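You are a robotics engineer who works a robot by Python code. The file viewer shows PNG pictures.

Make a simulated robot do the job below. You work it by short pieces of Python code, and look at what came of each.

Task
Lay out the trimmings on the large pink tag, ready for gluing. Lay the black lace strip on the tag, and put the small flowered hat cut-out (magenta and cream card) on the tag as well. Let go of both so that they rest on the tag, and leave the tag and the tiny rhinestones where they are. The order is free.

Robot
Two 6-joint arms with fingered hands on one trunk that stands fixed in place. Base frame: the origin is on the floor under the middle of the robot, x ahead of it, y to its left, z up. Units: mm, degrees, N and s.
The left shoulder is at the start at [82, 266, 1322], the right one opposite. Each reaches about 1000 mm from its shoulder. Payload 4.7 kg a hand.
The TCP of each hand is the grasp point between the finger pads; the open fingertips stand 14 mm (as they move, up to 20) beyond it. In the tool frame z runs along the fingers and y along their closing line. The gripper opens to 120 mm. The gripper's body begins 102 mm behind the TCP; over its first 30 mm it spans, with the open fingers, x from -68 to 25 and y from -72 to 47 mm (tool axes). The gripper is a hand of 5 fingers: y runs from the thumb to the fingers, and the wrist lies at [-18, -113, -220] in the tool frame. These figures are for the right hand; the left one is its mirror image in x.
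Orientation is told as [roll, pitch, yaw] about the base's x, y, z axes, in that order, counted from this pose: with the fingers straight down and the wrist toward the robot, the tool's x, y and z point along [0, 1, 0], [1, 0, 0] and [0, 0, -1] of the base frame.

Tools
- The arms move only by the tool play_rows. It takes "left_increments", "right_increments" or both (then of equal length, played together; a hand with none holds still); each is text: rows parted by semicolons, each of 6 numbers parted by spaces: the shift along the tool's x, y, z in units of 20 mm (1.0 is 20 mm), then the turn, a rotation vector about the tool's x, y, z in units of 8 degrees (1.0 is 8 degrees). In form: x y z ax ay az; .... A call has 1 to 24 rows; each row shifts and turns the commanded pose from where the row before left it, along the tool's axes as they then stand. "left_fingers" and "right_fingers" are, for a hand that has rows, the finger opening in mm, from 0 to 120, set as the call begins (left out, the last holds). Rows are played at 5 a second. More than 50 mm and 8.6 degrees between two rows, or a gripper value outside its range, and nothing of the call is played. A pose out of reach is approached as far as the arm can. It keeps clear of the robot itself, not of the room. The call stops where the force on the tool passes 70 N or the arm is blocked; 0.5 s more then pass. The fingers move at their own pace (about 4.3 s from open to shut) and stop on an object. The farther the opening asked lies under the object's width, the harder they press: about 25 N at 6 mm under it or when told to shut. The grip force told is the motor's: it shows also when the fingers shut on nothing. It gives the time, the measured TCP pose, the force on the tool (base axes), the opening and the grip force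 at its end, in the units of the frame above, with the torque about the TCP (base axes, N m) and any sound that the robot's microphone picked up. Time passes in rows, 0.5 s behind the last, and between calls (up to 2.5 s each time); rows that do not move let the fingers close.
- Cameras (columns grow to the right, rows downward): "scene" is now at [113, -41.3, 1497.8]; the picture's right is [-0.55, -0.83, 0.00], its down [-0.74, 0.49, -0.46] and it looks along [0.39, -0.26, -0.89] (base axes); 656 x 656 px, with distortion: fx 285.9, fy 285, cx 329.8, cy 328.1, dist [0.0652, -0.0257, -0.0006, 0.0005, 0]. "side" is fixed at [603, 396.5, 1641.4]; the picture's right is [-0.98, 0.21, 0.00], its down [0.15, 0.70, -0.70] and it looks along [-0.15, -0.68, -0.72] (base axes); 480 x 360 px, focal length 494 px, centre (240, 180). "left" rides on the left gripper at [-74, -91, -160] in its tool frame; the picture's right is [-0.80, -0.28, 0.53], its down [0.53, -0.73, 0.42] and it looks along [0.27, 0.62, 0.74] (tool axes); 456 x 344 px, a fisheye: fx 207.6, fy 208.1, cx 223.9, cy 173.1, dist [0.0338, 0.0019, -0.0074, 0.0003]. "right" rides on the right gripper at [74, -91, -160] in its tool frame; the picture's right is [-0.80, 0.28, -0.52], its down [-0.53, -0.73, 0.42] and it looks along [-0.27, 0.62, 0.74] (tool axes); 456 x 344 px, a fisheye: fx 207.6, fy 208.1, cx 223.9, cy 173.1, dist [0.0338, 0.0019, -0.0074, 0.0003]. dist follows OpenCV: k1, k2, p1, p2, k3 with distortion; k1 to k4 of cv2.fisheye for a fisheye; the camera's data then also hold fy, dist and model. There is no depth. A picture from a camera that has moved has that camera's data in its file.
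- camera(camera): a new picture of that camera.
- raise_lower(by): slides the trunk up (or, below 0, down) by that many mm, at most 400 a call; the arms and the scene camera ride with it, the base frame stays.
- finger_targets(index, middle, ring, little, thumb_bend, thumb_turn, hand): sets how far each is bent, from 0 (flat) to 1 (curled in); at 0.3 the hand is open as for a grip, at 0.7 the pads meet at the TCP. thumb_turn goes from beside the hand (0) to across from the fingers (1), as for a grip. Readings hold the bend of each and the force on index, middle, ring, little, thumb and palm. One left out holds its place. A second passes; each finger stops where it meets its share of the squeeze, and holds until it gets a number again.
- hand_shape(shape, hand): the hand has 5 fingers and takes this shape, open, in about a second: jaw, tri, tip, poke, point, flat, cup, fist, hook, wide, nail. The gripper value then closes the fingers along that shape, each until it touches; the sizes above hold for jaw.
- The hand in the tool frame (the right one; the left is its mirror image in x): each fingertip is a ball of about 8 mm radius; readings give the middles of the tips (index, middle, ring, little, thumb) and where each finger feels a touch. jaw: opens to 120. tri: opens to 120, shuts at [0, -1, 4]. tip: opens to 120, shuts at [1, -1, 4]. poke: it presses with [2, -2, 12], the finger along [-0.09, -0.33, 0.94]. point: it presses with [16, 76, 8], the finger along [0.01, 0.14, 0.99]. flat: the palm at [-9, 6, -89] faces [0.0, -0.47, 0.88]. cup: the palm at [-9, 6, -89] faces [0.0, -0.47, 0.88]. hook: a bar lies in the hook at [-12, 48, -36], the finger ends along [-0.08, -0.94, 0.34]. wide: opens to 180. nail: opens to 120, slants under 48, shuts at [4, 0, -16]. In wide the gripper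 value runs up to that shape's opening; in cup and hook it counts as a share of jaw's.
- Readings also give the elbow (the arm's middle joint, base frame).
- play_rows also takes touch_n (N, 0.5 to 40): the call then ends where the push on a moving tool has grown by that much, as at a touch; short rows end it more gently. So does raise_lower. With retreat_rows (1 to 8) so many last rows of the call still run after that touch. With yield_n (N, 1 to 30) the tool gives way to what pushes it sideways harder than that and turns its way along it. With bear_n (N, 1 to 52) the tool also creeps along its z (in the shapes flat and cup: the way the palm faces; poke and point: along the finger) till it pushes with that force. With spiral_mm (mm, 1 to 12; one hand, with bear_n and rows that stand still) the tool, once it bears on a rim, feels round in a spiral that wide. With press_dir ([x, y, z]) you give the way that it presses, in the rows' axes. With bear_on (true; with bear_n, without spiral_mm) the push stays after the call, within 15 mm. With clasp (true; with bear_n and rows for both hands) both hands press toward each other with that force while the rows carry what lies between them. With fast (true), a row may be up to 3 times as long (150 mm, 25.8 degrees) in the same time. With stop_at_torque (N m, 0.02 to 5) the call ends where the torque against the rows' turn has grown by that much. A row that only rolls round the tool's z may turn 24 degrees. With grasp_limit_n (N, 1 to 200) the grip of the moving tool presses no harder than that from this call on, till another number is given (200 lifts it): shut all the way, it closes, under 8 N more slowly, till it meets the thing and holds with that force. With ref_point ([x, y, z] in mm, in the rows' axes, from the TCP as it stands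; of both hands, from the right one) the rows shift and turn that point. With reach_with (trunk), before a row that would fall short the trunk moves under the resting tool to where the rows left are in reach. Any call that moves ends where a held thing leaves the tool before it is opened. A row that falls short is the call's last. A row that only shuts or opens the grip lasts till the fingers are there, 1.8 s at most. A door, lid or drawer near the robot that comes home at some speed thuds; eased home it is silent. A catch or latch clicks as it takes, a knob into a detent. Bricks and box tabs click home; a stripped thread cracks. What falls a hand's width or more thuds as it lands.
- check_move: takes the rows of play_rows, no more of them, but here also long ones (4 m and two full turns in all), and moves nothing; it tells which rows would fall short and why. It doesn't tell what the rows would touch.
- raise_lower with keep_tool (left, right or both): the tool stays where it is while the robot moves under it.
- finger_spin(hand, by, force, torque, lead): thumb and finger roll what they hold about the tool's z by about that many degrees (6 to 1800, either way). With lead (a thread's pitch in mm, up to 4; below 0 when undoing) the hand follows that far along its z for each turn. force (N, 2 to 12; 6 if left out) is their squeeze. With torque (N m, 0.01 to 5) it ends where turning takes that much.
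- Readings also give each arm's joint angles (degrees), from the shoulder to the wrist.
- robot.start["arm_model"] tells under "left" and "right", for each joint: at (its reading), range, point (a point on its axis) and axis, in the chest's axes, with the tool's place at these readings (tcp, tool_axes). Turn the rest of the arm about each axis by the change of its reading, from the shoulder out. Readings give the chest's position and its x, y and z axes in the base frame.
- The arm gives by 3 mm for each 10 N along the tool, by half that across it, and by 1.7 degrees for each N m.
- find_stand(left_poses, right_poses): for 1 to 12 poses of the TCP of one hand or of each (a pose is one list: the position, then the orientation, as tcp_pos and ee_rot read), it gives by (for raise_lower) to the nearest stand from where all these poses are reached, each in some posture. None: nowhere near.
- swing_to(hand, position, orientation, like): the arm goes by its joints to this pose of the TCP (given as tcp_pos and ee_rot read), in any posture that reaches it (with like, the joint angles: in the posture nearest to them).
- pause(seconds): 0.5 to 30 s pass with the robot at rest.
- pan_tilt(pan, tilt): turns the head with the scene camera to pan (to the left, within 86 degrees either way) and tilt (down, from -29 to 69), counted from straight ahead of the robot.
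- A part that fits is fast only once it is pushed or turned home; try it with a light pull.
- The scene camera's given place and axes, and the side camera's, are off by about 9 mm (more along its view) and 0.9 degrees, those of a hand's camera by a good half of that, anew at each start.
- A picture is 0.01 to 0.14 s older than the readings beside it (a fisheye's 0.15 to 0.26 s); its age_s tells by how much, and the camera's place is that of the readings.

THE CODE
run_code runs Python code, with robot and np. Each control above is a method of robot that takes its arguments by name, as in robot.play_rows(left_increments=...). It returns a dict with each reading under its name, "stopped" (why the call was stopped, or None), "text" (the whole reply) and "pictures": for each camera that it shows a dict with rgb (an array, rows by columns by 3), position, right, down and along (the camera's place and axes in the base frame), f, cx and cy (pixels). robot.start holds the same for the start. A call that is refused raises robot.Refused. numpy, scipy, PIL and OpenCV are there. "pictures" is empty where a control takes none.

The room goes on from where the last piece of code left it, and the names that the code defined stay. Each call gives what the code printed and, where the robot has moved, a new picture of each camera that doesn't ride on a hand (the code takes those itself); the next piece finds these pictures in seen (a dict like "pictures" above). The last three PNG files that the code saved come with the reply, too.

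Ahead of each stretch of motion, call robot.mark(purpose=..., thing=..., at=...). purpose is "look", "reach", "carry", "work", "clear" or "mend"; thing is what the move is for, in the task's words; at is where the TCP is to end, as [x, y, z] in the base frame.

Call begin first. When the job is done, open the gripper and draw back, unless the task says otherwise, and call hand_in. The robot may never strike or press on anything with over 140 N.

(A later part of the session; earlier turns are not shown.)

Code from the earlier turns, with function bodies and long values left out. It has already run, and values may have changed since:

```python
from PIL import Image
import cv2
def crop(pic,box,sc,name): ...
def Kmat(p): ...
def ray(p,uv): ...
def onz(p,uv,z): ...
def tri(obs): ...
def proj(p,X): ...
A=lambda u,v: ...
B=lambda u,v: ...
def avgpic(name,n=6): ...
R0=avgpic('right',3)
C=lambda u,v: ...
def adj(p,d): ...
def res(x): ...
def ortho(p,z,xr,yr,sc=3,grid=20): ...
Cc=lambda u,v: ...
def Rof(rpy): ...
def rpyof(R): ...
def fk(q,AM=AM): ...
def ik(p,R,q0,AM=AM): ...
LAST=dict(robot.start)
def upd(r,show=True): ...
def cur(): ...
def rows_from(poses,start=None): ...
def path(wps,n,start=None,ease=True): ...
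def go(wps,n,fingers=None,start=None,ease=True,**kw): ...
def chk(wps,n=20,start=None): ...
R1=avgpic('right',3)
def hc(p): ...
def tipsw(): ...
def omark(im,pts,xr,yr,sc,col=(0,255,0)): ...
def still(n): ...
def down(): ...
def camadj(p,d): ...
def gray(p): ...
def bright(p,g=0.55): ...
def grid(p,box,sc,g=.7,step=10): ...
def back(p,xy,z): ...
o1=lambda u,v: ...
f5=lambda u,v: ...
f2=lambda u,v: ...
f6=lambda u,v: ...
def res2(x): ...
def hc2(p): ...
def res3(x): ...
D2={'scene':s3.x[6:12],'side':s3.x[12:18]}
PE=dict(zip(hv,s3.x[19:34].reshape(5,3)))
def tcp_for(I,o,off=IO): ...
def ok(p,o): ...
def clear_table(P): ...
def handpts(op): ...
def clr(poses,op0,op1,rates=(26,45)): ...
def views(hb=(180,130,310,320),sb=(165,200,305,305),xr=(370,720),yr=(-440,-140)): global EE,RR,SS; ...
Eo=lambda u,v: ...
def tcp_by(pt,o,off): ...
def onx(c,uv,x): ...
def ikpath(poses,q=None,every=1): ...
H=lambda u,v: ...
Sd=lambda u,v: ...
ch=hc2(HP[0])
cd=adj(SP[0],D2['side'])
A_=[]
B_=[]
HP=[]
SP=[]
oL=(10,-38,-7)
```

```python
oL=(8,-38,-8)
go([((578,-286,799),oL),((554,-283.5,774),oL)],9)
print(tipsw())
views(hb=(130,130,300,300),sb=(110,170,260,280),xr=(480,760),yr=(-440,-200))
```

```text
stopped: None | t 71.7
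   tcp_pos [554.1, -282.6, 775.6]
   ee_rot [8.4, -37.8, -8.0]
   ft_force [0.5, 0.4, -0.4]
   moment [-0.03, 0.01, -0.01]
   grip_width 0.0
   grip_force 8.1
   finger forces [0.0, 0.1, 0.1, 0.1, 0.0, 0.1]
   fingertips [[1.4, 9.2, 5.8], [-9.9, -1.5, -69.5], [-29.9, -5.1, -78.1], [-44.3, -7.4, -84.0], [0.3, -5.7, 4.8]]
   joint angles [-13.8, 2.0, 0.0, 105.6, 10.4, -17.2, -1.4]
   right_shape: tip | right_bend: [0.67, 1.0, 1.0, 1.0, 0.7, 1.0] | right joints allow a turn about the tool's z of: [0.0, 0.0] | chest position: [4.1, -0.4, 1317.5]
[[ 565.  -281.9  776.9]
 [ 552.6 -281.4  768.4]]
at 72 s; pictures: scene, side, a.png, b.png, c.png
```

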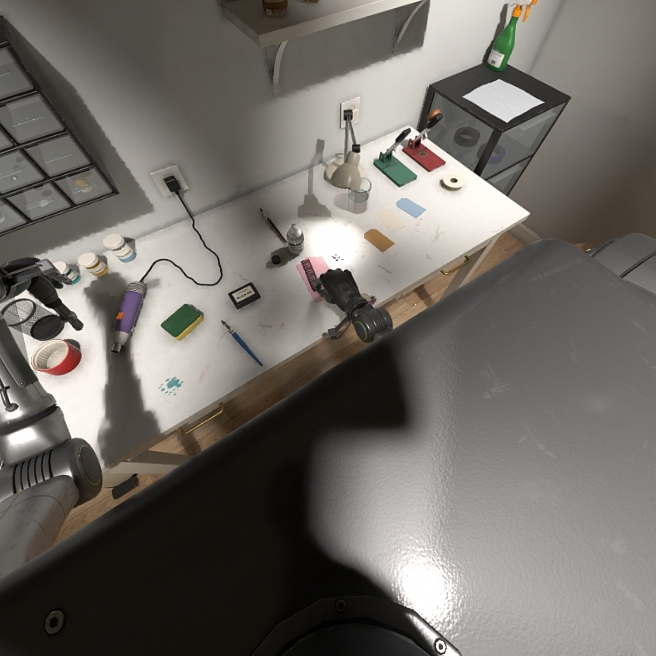

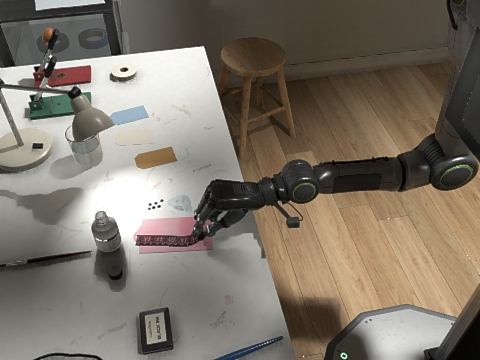

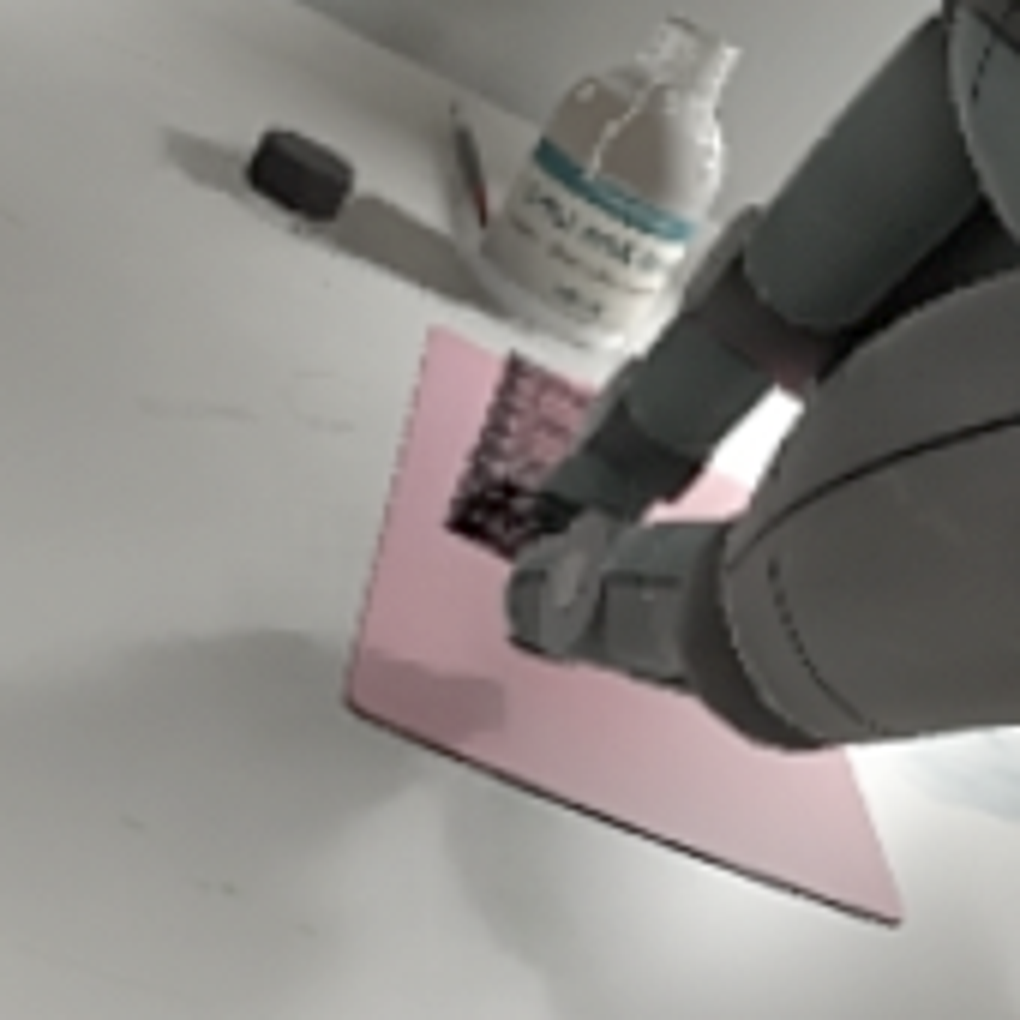

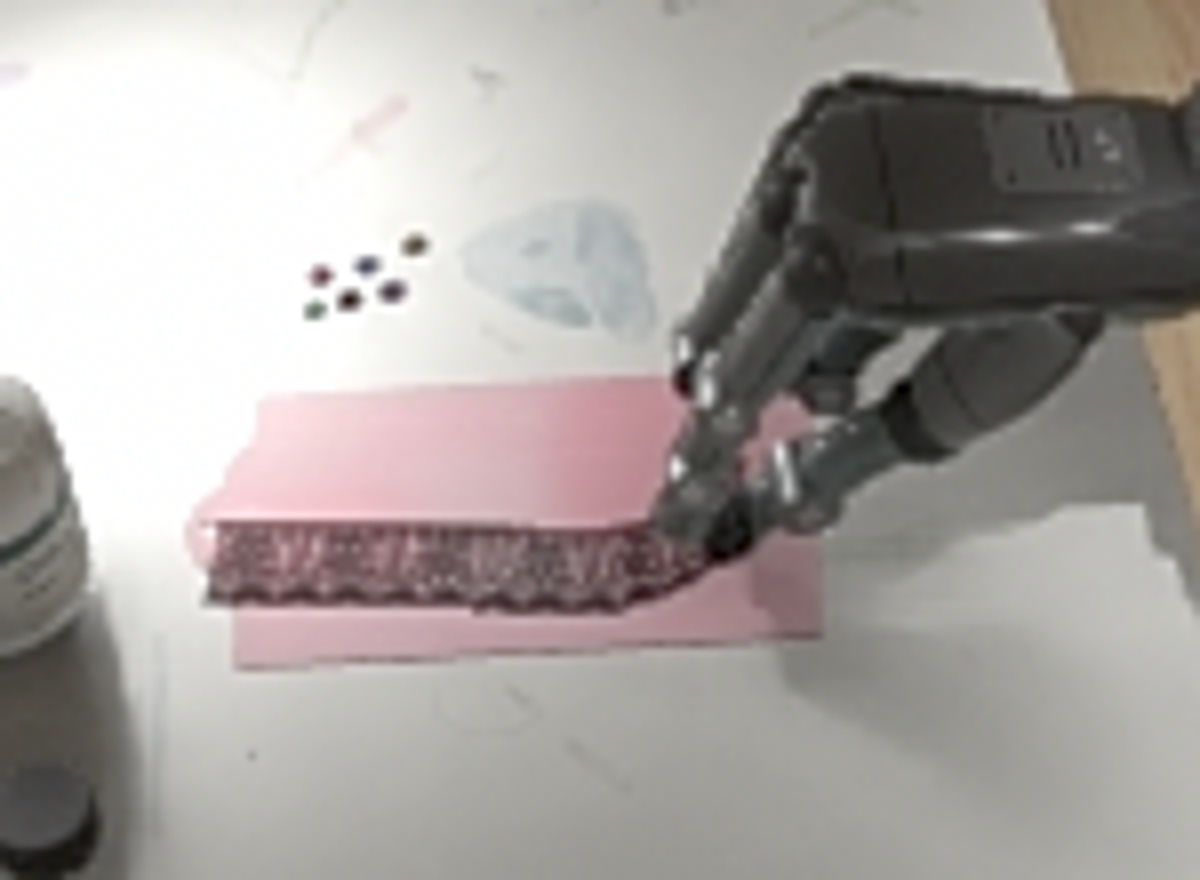

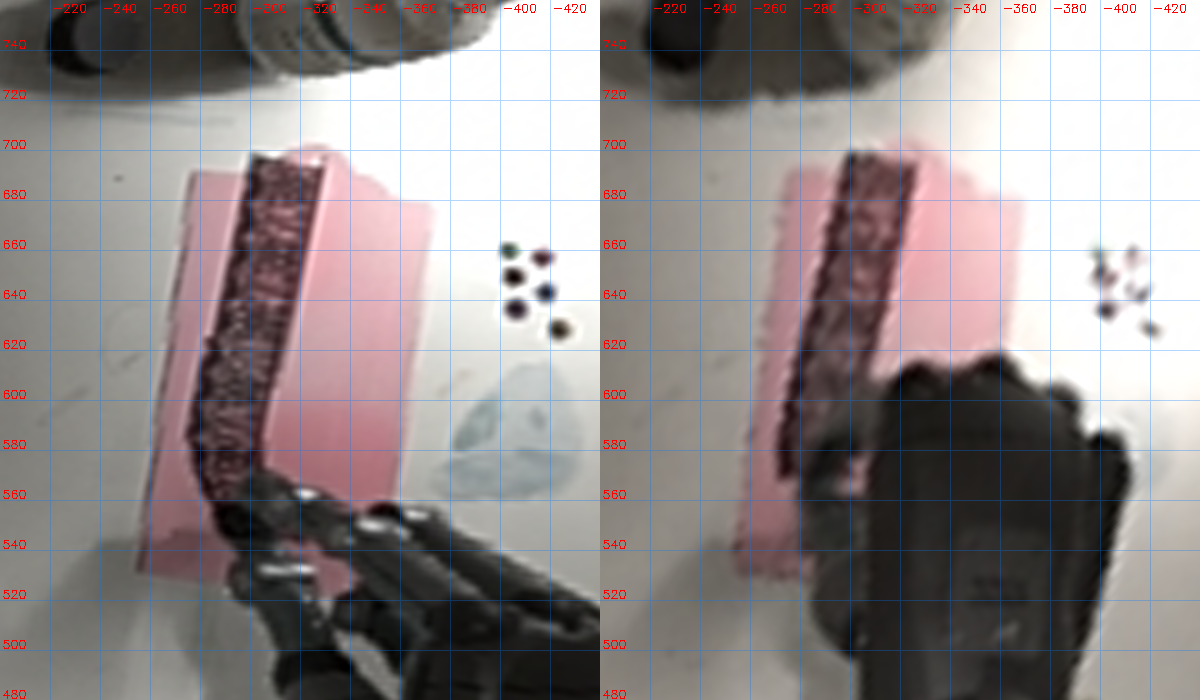

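```python
p,R=cur()
robot.mark(purpose='clear',thing='black lace strip',at=[float(v) for v in p+[-24,3,18]])
dz=[3,6,9,12,14.5,16,17,17.5,18];dx=[0,0,-1,-3,-6,-10,-15,-20,-24]
ps=[(p+np.array([a,-a*.13,b]),R) for a,b in zip(dx,dz)]
upd(robot.play_rows(right_increments=rows_from(ps),right_fingers=36))
print(tipsw())
views(hb=(130,130,300,300),sb=(110,170,260,280),xr=(400,720),yr=(-450,-200))
```

```text
stopped: None | t 73.9
   tcp_pos [528.9, -281.1, 792.4]
   ee_rot [8.4, -37.8, -8.0]
   ft_force [-0.9, -0.2, -0.1]
   moment [0.05, -0.02, 0.03]
   grip_width 37.5
   grip_force 0.0
   finger forces [0.0, 0.0, 0.0, 0.0, 0.1, 0.1]
   fingertips [[-0.5, 26.8, 5.6], [-9.9, -5.3, -55.6], [-30.4, -7.6, -66.1], [-43.2, -10.0, -73.5], [0.3, -27.8, 4.1]]
   joint angles [-17.1, 1.0, 0.0, 111.0, 11.8, -19.6, -3.5]
   right_shape: tip | right_bend: [0.57, 0.93, 0.95, 0.96, 0.58, 1.0] | right joints allow a turn about the tool's z of: [20.0, -170.0] | chest position: [3.7, -0.3, 1317.5]
[[ 553.3 -284.2  804.4]
 [ 509.7 -277.5  772.2]]
at 74 s; pictures: scene, side, a.png, b.png, c.png
```

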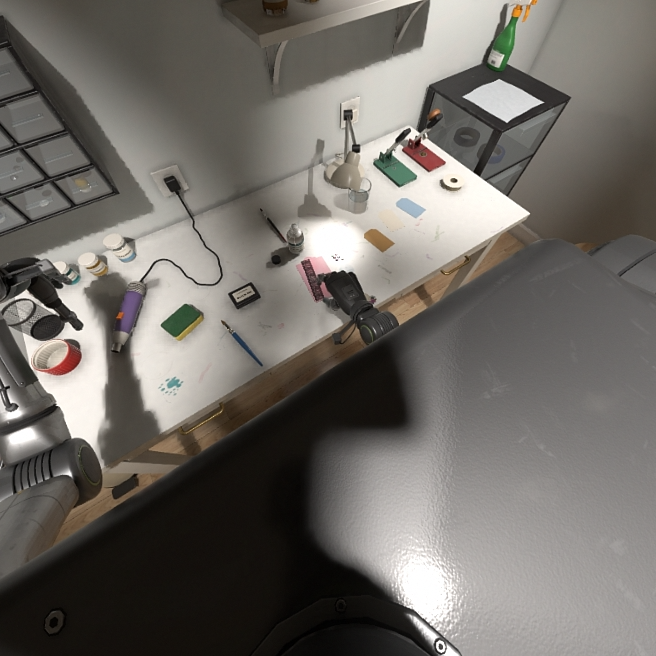

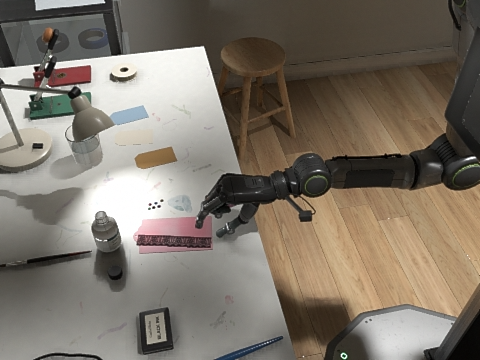

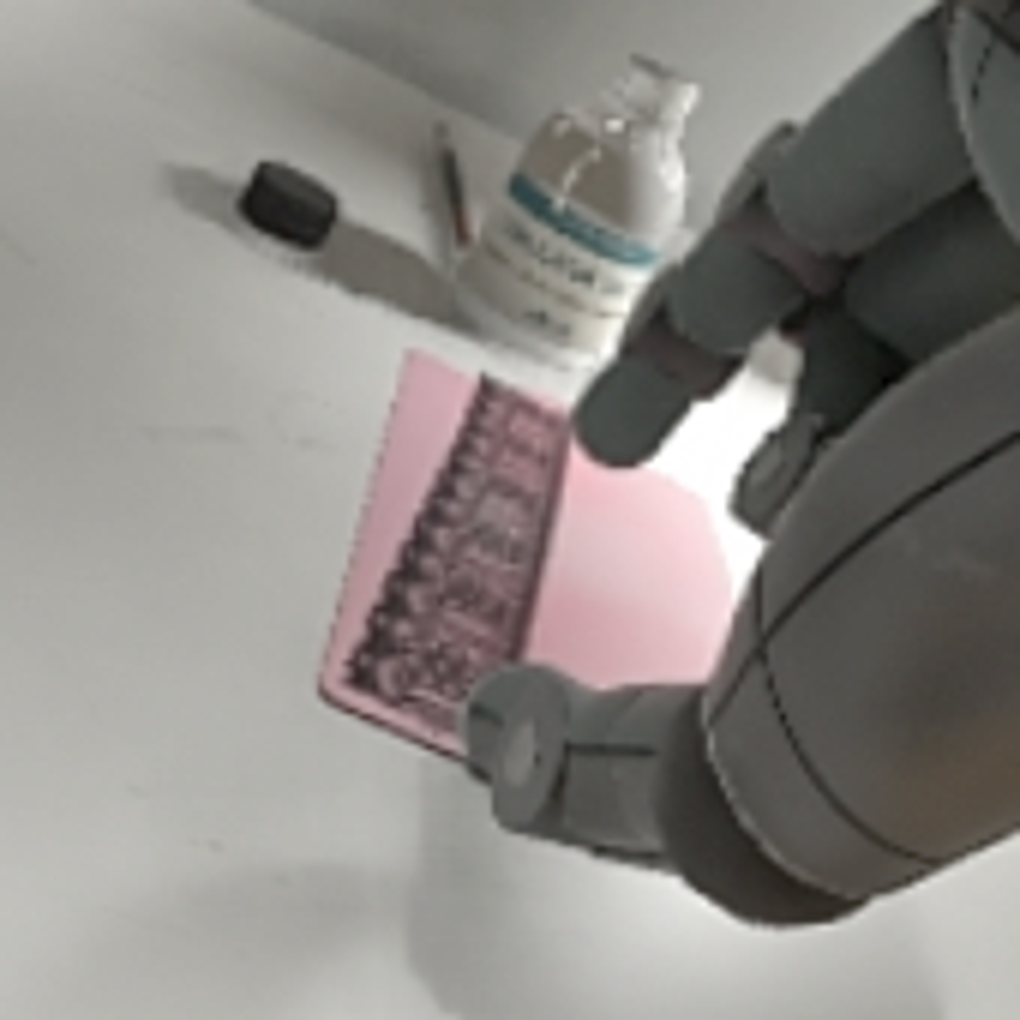

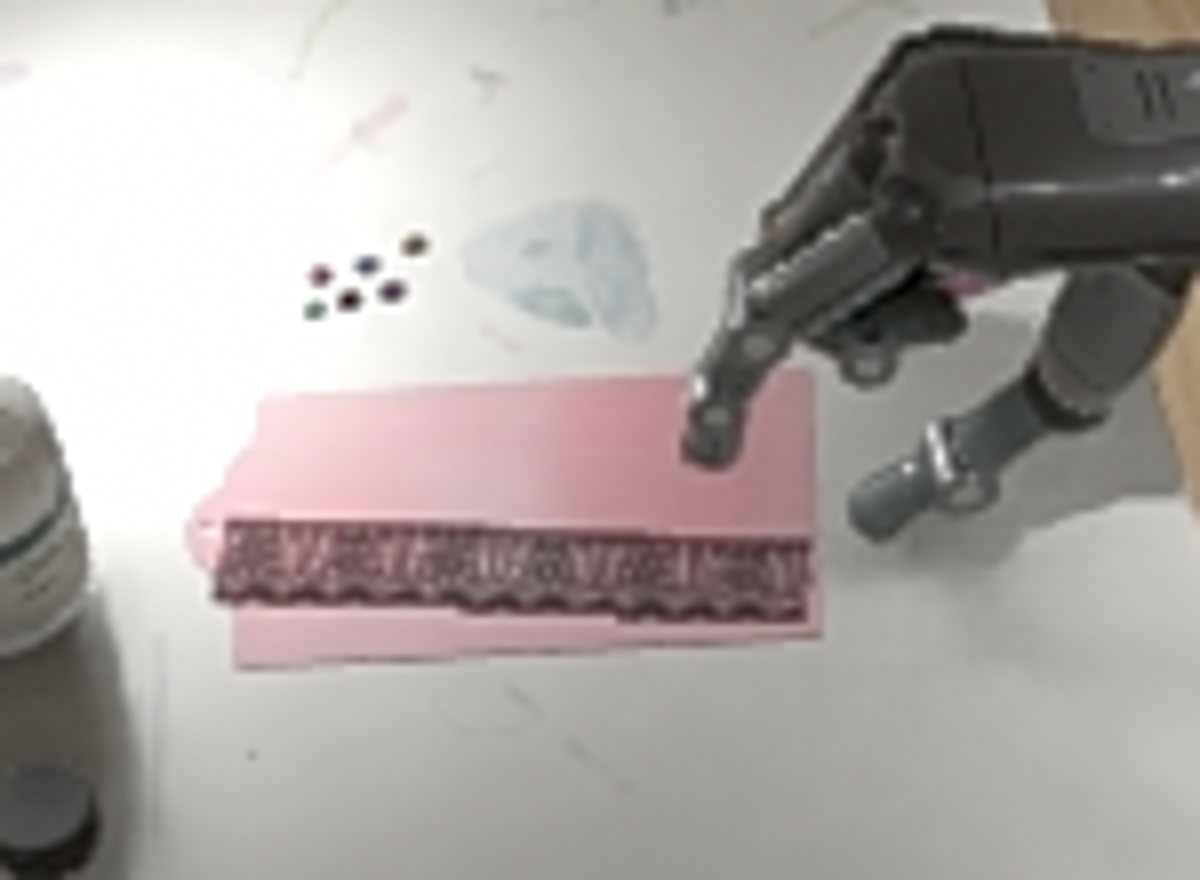

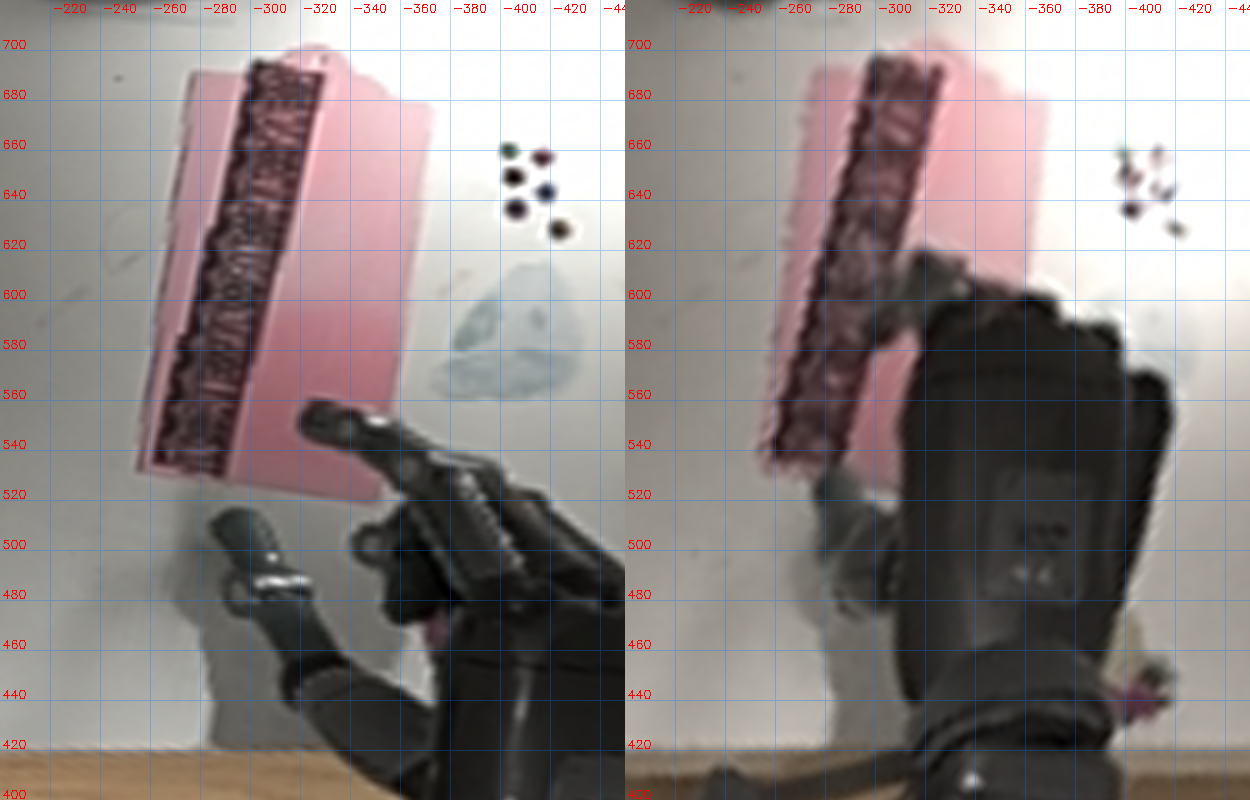

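```python
xr,yr,sc=(410,495),(-435,-355),10
c0=adj(hc2(R0),np.r_[PE['R0'],0,0,0]);c1=adj(hc2(R1),np.r_[PE['R1'],0,0,0])
im0=ortho(c0,751.5,xr,yr,sc=sc,grid=0)
g=im0.astype(float);mask=(g[...,2]<135)&(np.arange(im0.shape[0])[:,None]<(xr[1]-420.5)*sc)
from scipy.ndimage import label,binary_fill_holes,binary_opening
mask=binary_opening(binary_fill_holes(mask),iterations=4);lb,n=label(mask);mask=lb==np.argmax(np.bincount(lb.ravel())[1:])+1
ii,jj=np.nonzero(mask);HX=np.c_[xr[1]-ii/sc,yr[1]-jj/sc];print('centroid',HX.mean(0),'area',len(HX)/100,HX.min(0),HX.max(0))
for a in range(-5,45,5):
    d=np.array([-np.sin(np.radians(a)),np.cos(np.radians(a))]);w=(HX-HX.mean(0))@d;print(a,w.min().round(1),w.max().round(1),end=' | ')
ims=[ortho(c,751.5,xr,yr,sc=sc,grid=10) for c in (c0,c1)]
cn,_=cv2.findContours(mask.astype(np.uint8),0,1);cv2.drawContours(ims[0],cn,-1,(0,255,0),1)
Image.fromarray(np.hstack(ims)).save('a.png')
oH=(6,-33,12);IH=np.array([0,45.5,5.3])
wp=[((470,-335,795),(8,-36,0)),((428,-383,772),(6,-33,10)),(tcp_by((460,-381,770),oH,IH),oH)]
poses=path(wp,13);print();q=ikpath(poses);print(clr(poses,37,74));print(robot.check_move(right_increments=rows_from(poses))['text'])
p2=path([((403,-388,756),(6,-85,12))],12,start=(tcp_by((437,-381,760),oH,IH),Rof(oH)));ikpath(p2,q)
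print(ok((403,-388,756),(6,-85,12)),ok((403,-388,756),(6,-80,12)))
```

```text
centroid [ 452.9 -390.7] area 2209.49 [ 420.6 -420.9] [ 484.7 -365.6]
-5 -30.8 27.1 | 0 -30.2 25.1 | 5 -29.6 23.5 | 10 -28.9 22.0 | 15 -28.0 20.7 | 20 -26.9 19.7 | 25 -25.5 20.1 | 30 -24.0 21.4 | 35 -22.5 23.1 | 40 -22.3 24.7 | 
1 [ 524. -285.  793.] [-17.   2.   0. 111.  14. -20.  -4.] 0.0
2 [ 516. -292.  794.] [-18.   4.   0. 112.  17. -20.  -6.] 0.0
3 [ 506. -300.  794.] [-19.   6.   0. 112.  21. -20.  -8.] 0.0
4 [ 495. -310.  795.] [-20.   9.   0. 113.  25. -20. -10.] 0.0
5 [ 484. -321.  795.] [-22.  12.   0. 113.  30. -20. -13.] 0.0
6 [ 472. -333.  795.] [-23.  15.   0. 114.  36. -19. -16.] 0.0
7 [ 460. -346.  793.] [-24.  18.   0. 113.  43. -19. -20.] 0.0
8 [ 448. -360.  789.] [-25.  22.   0. 112.  53. -18. -27.] 0.0
9 [ 438. -373.  782.] [-25.  24.   0. 111.  63. -18. -36.] 0.0
10 [ 430. -381.  774.] [-26.  26.   0. 109.  72. -18. -44.] 0.0
11 [ 425. -386.  766.] [-26.  27.   0. 107.  80. -18. -52.] 0.0
12 [ 422. -389.  757.] [-26.  27.   0. 105.  87. -19. -59.] 0.0
13 [ 420. -390.  750.] [-26.  27.   0. 104.  91. -19. -64.] 0.0
[10, 8, 6, 4, 4, 4, 3, 3, 9, 17, 22, 19, 12]
every row is in reach
right fingertips at the last pose, as now bent (base frame): [[445.0, -382.0, 760.0], [390.0, -410.0, 793.0], [388.0, -432.0, 798.0], [386.0, -447.0, 801.0], [400.0, -392.0, 731.0]]
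1 [ 397. -390.  740.] [-28.  26.   0. 102. 109. -19. -84.] 0.0
2 [ 398. -390.  741.] [-28.  26.   0. 100. 123. -21. -99.] 0.0
3 [ 398. -390.  743.] [ -28.   25.    0.   97.  138.  -24. -114.] 0.0
4 [ 399. -389.  744.] [ -28.   24.    0.   93.  150.  -30. -127.] 0.0
5 [ 399. -389.  746.] [ -27.   23.    0.   89.  158.  -37. -136.] 0.0
6 [ 400. -389.  748.] [ -25.   22.    0.   84.  164.  -45. -142.] 0.0
7 [ 401. -389.  750.] [ -24.   22.    0.   80.  164.  -51. -143.] 11.8
8 [ 401. -389.  751.] [ -22.   22.    0.   76.  164.  -57. -145.] 23.5
9 [ 402. -388.  753.] [ -20.   21.    0.   71.  164.  -64. -146.] 33.5
10 [ 402. -388.  754.] [ -17.   21.    0.   67.  164.  -70. -148.] 41.4
11 [ 403. -388.  755.] [ -15.   21.    0.   62.  164.  -76. -150.] 47.0
12 [ 403. -388.  756.] [ -14.   21.    0.   59.  164.  -80. -151.] 50.4
-100.0 -100.0
at 74 s; pictures: scene, side, a.png
```

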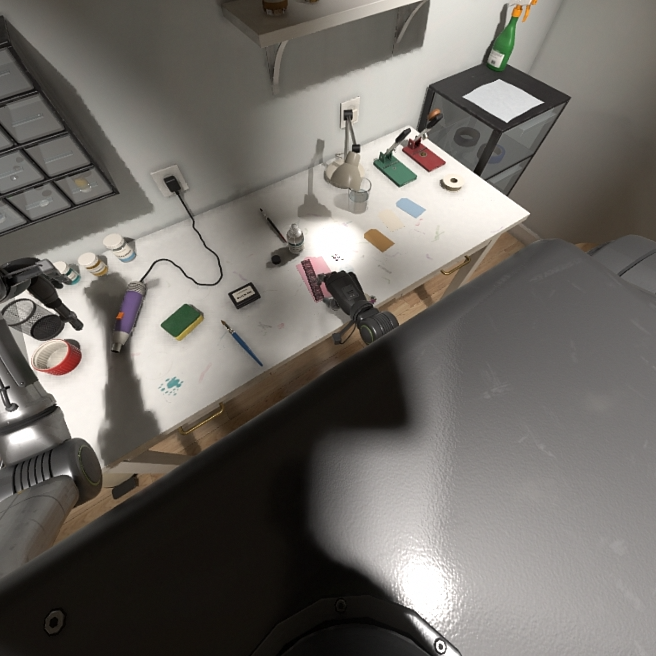

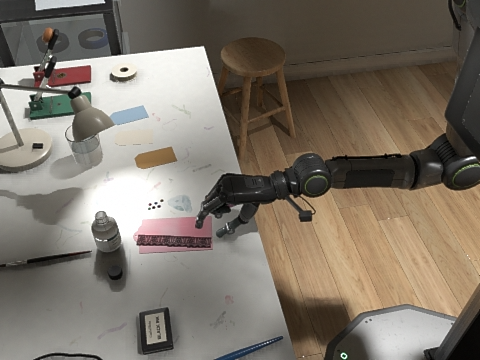

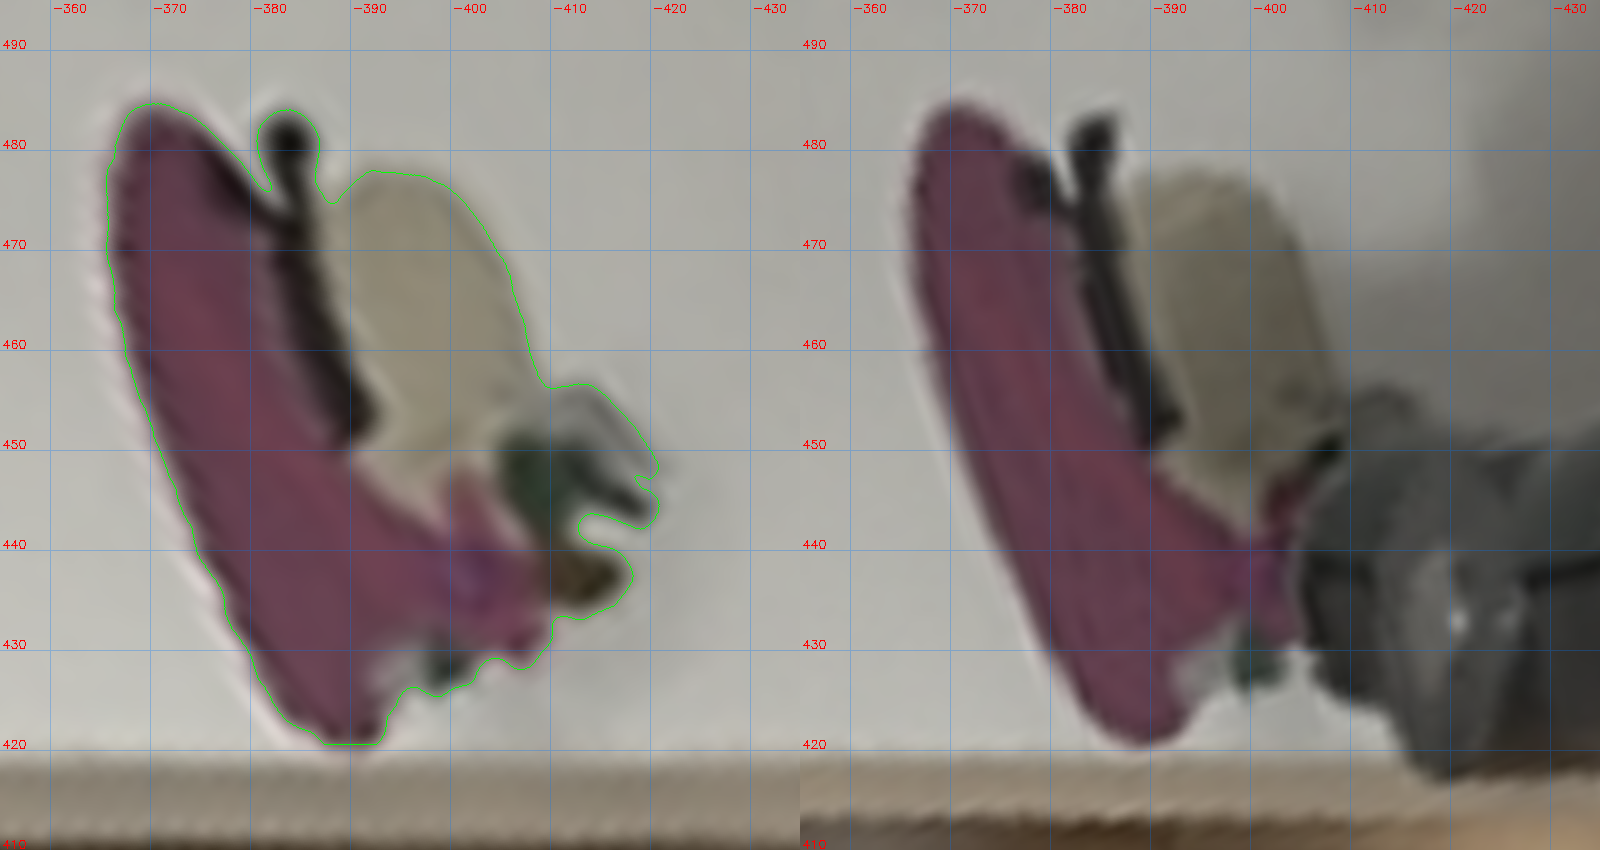

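```python
def ikq(poses,q):
    qs=[];em=0
    for p,R in poses:
        q,e=ik(p,R,q);qs.append(q);em=max(em,e)
    return np.array(qs),em
for (ro,ya) in ((35,0),(25,10),(30,10),(20,20),(15,20)):
    oH=(10,-33,22);oG=(ro,-82,ya);oPl=(ro,-40,ya-32)
    a=path([((470,-335,800),(8,-36,4)),((428,-386,775),(10,-33,18)),(tcp_by((460,-379,770),oH,IH),oH)],13)
    st=(tcp_by((436,-372,760),oH,IH),Rof(oH))
    b=path([((404,-383,756),oG)],12,start=st)
    c=path([((410,-382,790),(ro,-76,ya)),((470,-355,825),(ro,-52,ya-12)),((555,-322,800),oPl)],18,start=b[-1])
    qa,_=ikq(a,LAST['right_joint angles']);qb,e1=ikq(b,qa[-1]);qc,e2=ikq(c,qb[-1])
    print((ro,ya),'pinch',qb[-1].round(),round(e1,1),'place',qc[-1].round(),round(e2,1),'max step',np.abs(np.diff(qb,axis=0)).max().round(),np.abs(np.diff(qc,axis=0)).max().round(),'min j6',np.abs(qc[:,5]).min().round(),ok((404,-383,756),oG),ok((555,-322,795),oPl),min(clr(c,0,0)[2:]))
```

```text
(35, 0) pinch [  -8.   22.    0.   47.  164.  -92. -139.] 11.6 place [-15.   7.   0. 102. -13.  -5.  47.] 12.3 max step 9.0 58.0 min j6 3.0 -200.0 0.0 14
(25, 10) pinch [  -8.   23.    0.   48.  164.  -91. -140.] 8.5 place [-14.   8.   0. 104.   9. -10.  19.] 8.6 max step 9.0 28.0 min j6 7.0 -200.0 0.0 14
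(30, 10) pinch [  -6.   23.    0.   43.  163.  -96. -137.] 0.0 place [-14.  11.   0. 102.  38.  -8.  -4.] 0.0 max step 9.0 20.0 min j6 8.0 -200.0 0.0 14
(20, 20) pinch [  -6.   23.    0.   44.  163.  -95. -138.] 0.0 place [-13.  12.   0. 104.  35. -13.  -8.] 0.0 max step 9.0 18.0 min j6 12.0 -200.0 0.0 14
(15, 20) pinch [  -8.   23.    0.   49.  164.  -91. -141.] 5.6 place [-14.   9.   0. 106.  16. -15.   5.] 5.4 max step 9.0 23.0 min j6 11.0 -200.0 0.0 13
at 74 s; pictures: scene, side
```

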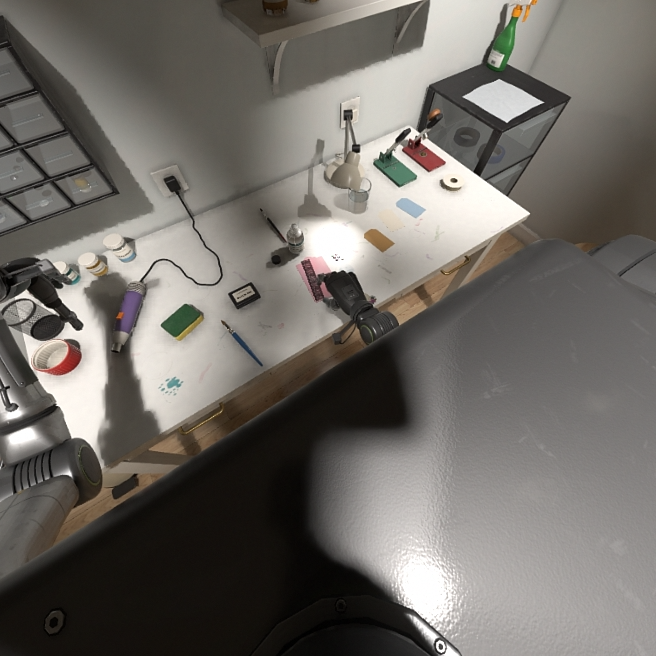

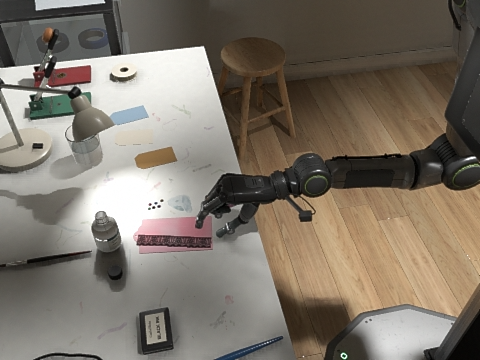

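```python
for y in (-380,-350,-320,-290):
  for pitch in (-72,-78):
    line=[]
    for (ro,ya) in ((10,0),(20,0),(30,0),(40,-20),(50,-25),(0,20)):
        oG=(ro,pitch,ya);oH=(10,-33,15)
        ps=[(tcp_by((460,-379,770),oH,IH),Rof(oH)),(tcp_by((436,y+8,760),oH,IH),Rof(oH))];ps+=path([((404,y,760),oG)],6,start=ps[-1],ease=False)
        qq,e=ikq(ps,LAST['right_joint angles'])
        t=robot.check_move(right_increments=rows_from(ps))['text']
        line.append(((ro,ya),'ok' if 'every row' in t else t.split('(')[1][:45],int(qq[-1,4]),int(qq[-1,5])))
    print(y,pitch,line)
```

```text
-380 -72 [((10, 0), 'row 7: joint 4 at its end ', 163, -48), ((20, 0), 'row 7: joint 4 at its end ', 163, -58), ((30, 0), 'row 8: joint 4 at its end ', 163, -69), ((40, -20), 'row 7: joint 4 at its end ', 163, -59), ((50, -25), 'row 7: joint 4 at its end ', 163, -66), ((0, 20), 'row 8: joint 4 at its end ', 163, -60)]
-380 -78 [((10, 0), 'row 6: joint 4 at its end ', 163, -56), ((20, 0), 'row 7: joint 4 at its end ', 163, -67), ((30, 0), 'row 8: joint 4 at its end ', 163, -78), ((40, -20), 'row 7: joint 4 at its end ', 163, -68), ((50, -25), 'row 7: joint 4 at its end ', 163, -75), ((0, 20), 'row 7: joint 4 at its end ', 163, -68)]
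-350 -72 [((10, 0), 'row 7: joint 4 at its end ', 163, -48), ((20, 0), 'row 8: joint 4 at its end ', 163, -58), ((30, 0), 'ok', 163, -68), ((40, -20), 'row 7: joint 4 at its end ', 163, -58), ((50, -25), 'row 7: joint 4 at its end ', 163, -65), ((0, 20), 'row 8: joint 4 at its end ', 163, -60)]
-350 -78 [((10, 0), 'row 7: joint 4 at its end ', 163, -56), ((20, 0), 'row 7: joint 4 at its end ', 163, -66), ((30, 0), 'row 8: joint 4 at its end ', 163, -76), ((40, -20), 'row 7: joint 4 at its end ', 163, -66), ((50, -25), 'row 7: joint 4 at its end ', 163, -73), ((0, 20), 'row 8: joint 4 at its end ', 163, -67)]
-320 -72 [((10, 0), 'row 8: joint 4 at its end ', 163, -49), ((20, 0), 'ok', 163, -58), ((30, 0), 'ok', 161, -66), ((40, -20), 'row 8: joint 4 at its end ', 163, -59), ((50, -25), 'row 8: joint 4 at its end ', 163, -64), ((0, 20), 'ok', 162, -59)]
-320 -78 [((10, 0), 'row 7: joint 4 at its end ', 163, -57), ((20, 0), 'row 8: joint 4 at its end ', 163, -66), ((30, 0), 'ok', 163, -75), ((40, -20), 'row 8: joint 4 at its end ', 163, -66), ((50, -25), 'row 8: joint 4 at its end ', 163, -72), ((0, 20), 'row 8: joint 4 at its end ', 163, -67)]
-290 -72 [((10, 0), 'row 8: joint 4 at its end ', 163, -51), ((20, 0), 'ok', 162, -58), ((30, 0), 'ok', 158, -65), ((40, -20), 'row 8: joint 4 at its end ', 163, -60), ((50, -25), 'ok', 163, -65), ((0, 20), 'ok', 159, -58)]
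-290 -78 [((10, 0), 'row 8: joint 4 at its end ', 163, -58), ((20, 0), 'ok', 163, -66), ((30, 0), 'ok', 161, -73), ((40, -20), 'row 8: joint 4 at its end ', 163, -67), ((50, -25), 'row 8: joint 4 at its end ', 163, -72), ((0, 20), 'ok', 163, -67)]
at 74 s; pictures: scene, side
```

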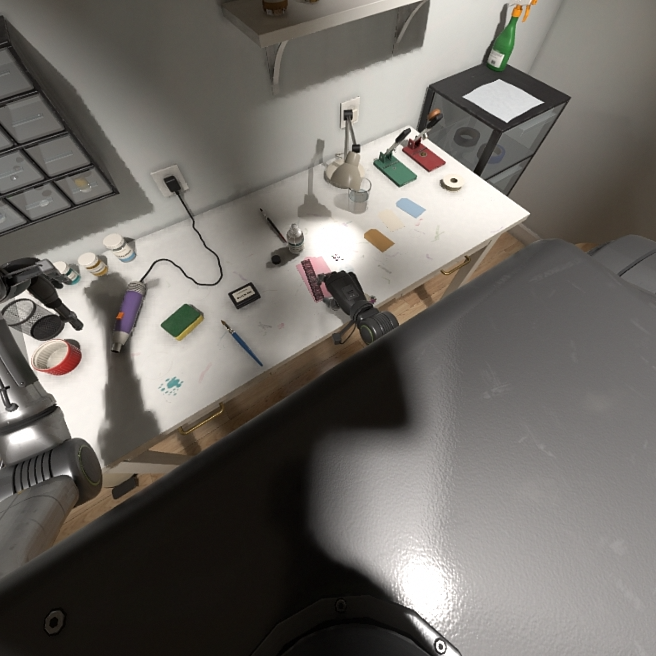

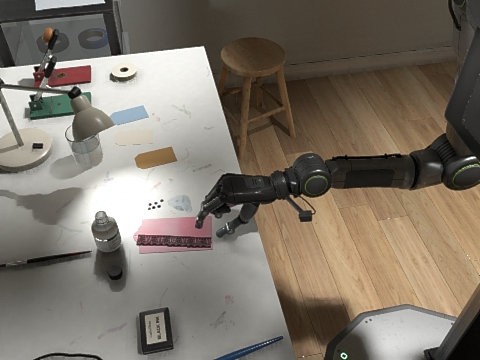

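```python
for y in (-380,-355):
    for oG in ((-15,-76,37),(-25,-76,47),(-35,-77,57),(-45,-78,67),(-30,-78,58),(-40,-79,68)):
        oH=(5,-33,18)
        ps=[(tcp_by((460,-379,770),oH,IH),Rof(oH)),(tcp_by((436,y+8,760),oH,IH),Rof(oH))];ps+=path([((404,y,760),oG)],6,start=ps[-1],ease=False)
        qq,e=ikq(ps,LAST['right_joint angles'])
        t=robot.check_move(right_increments=rows_from(ps))['text'];n=Rof(oG)[:,1]
        drop=((HX-[433,-388])@n[:2]).max()/n[2]
        print(y,oG,'ok' if 'every row' in t else t.split('(')[1][:45],qq[-1].round(),(n*100).round(),(Rof(oG)[:,2]*100).round(),'drop',round(drop,1))
```

```text
-380 (-15, -76, 37) row 8: joint 4 at its end  [ -18.   22.    0.   68.  164.  -71. -150.] [19. 15. 97.] [ 90.  36. -23.] drop 13.1
-380 (-25, -76, 47) row 8: joint 4 at its end  [ -17.   22.    0.   66.  164.  -73. -152.] [16. 18. 97.] [ 91.  35. -22.] drop 12.3
-380 (-35, -77, 57) row 8: joint 4 at its end  [ -16.   21.    0.   64.  164.  -77. -154.] [12. 19. 97.] [ 92.  36. -18.] drop 10.3
-380 (-45, -78, 67) row 7: joint 4 at its end  [ -14.   21.    0.   60.  164.  -80. -156.] [ 8. 19. 98.] [ 92.  36. -15.] drop 8.2
-380 (-30, -78, 58) row 8: joint 4 at its end  [ -13.   22.    0.   59.  164.  -82. -150.] [11. 18. 98.] [ 87.  45. -18.] drop 9.3
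-380 (-40, -79, 68) row 8: joint 4 at its end  [ -12.   22.    0.   56.  164.  -86. -152.] [ 7. 18. 98.] [ 88.  46. -15.] drop 7.4
-355 (-15, -76, 37) row 8: joint 4 at its end  [ -18.   19.    0.   70.  164.  -70. -152.] [19. 15. 97.] [ 90.  36. -23.] drop 13.1
-355 (-25, -76, 47) row 8: joint 4 at its end  [ -18.   19.    0.   68.  164.  -72. -154.] [16. 18. 97.] [ 91.  35. -22.] drop 12.3
-355 (-35, -77, 57) row 8: joint 4 at its end  [ -17.   19.    0.   66.  164.  -75. -155.] [12. 19. 97.] [ 92.  36. -18.] drop 10.3
-355 (-45, -78, 67) row 8: joint 4 at its end  [ -15.   19.    0.   63.  164.  -79. -157.] [ 8. 19. 98.] [ 92.  36. -15.] drop 8.2
-355 (-30, -78, 58) ok [ -14.   20.    0.   61.  163.  -80. -151.] [11. 18. 98.] [ 87.  45. -18.] drop 9.3
-355 (-40, -79, 68) ok [ -13.   20.    0.   58.  164.  -84. -153.] [ 7. 18. 98.] [ 88.  46. -15.] drop 7.4
at 74 s; pictures: scene, side
```

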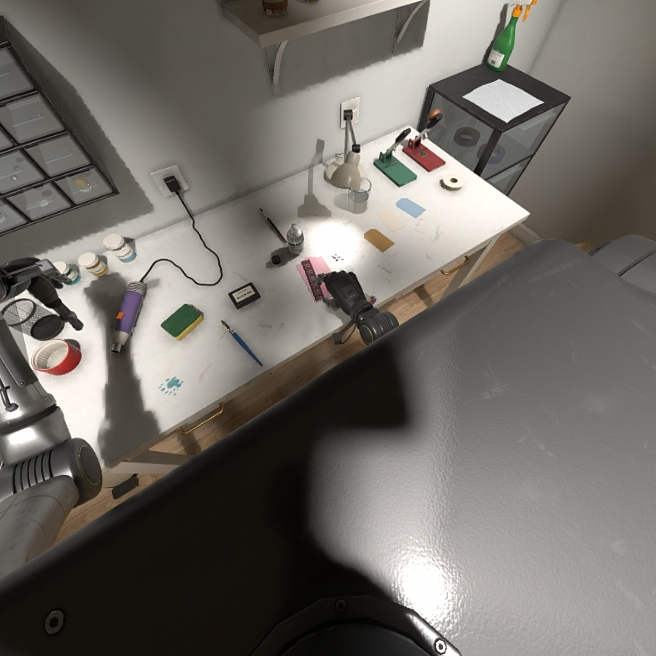

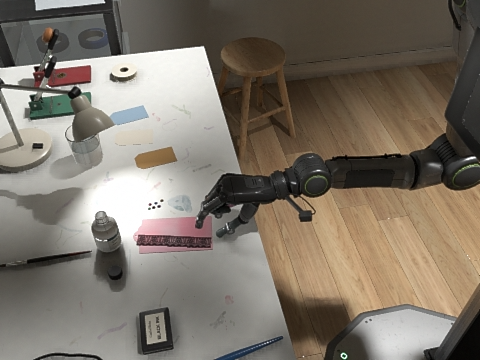

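```python
oH=(6,-32,10)
wp=[((505,-298,803),(8,-37,-5)),((462,-340,803),(8,-35,1)),((426,-381,775),(6,-32,9)),(tcp_by((459,-378,770),oH,IH),oH)]
poses=path(wp,13);c=clr(poses,37,74);print(c);t=robot.check_move(right_increments=rows_from(poses))['text'];print(t)
if 'every row' in t and min(c)>=7:
    robot.mark(purpose='reach',thing='small flowered hat cut-out',at=[float(v) for v in tcp_by((459,-378,759),oH,IH)])
    upd(robot.play_rows(right_increments=rows_from(poses),right_fingers=74))
    print(tipsw())
    views(hb=(170,120,300,260),sb=(190,150,310,240),xr=(380,600),yr=(-480,-240))
```

```text
[13, 15, 15, 12, 13, 13, 13, 11, 14, 20, 24, 20, 12]
every row is in reach
right fingertips at the last pose, as now bent (base frame): [[444.0, -379.0, 761.0], [388.0, -405.0, 794.0], [385.0, -427.0, 799.0], [383.0, -441.0, 803.0], [397.0, -387.0, 732.0]]
stopped: None | t 77.2
   tcp_pos [419.7, -384.0, 750.7]
   ee_rot [6.1, -32.3, 9.9]
   ft_force [-0.4, 0.6, 0.1]
   moment [0.01, -0.02, -0.01]
   grip_width 72.5
   grip_force 0.1
   finger forces [0.0, 0.0, 0.0, 0.0, 0.0, 0.1]
   fingertips [[0.0, 46.0, 4.8], [-9.9, -5.3, -55.6], [-30.4, -7.6, -66.1], [-43.2, -10.0, -73.5], [-0.1, -47.0, 4.5]]
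   joint angles [-26.4, 25.6, 0.0, 106.1, 80.6, -18.0, -54.5]
   right_shape: tip | right_bend: [0.45, 0.93, 0.95, 0.96, 0.46, 1.0] | right joints allow a turn about the tool's z of: [0.0, -170.0] | chest position: [3.3, -0.1, 1317.9]
[[ 460.4 -376.4  771.2]
 [ 382.9 -390.   721.8]]
at 77 s; pictures: scene, side, a.png, b.png, c.png
```

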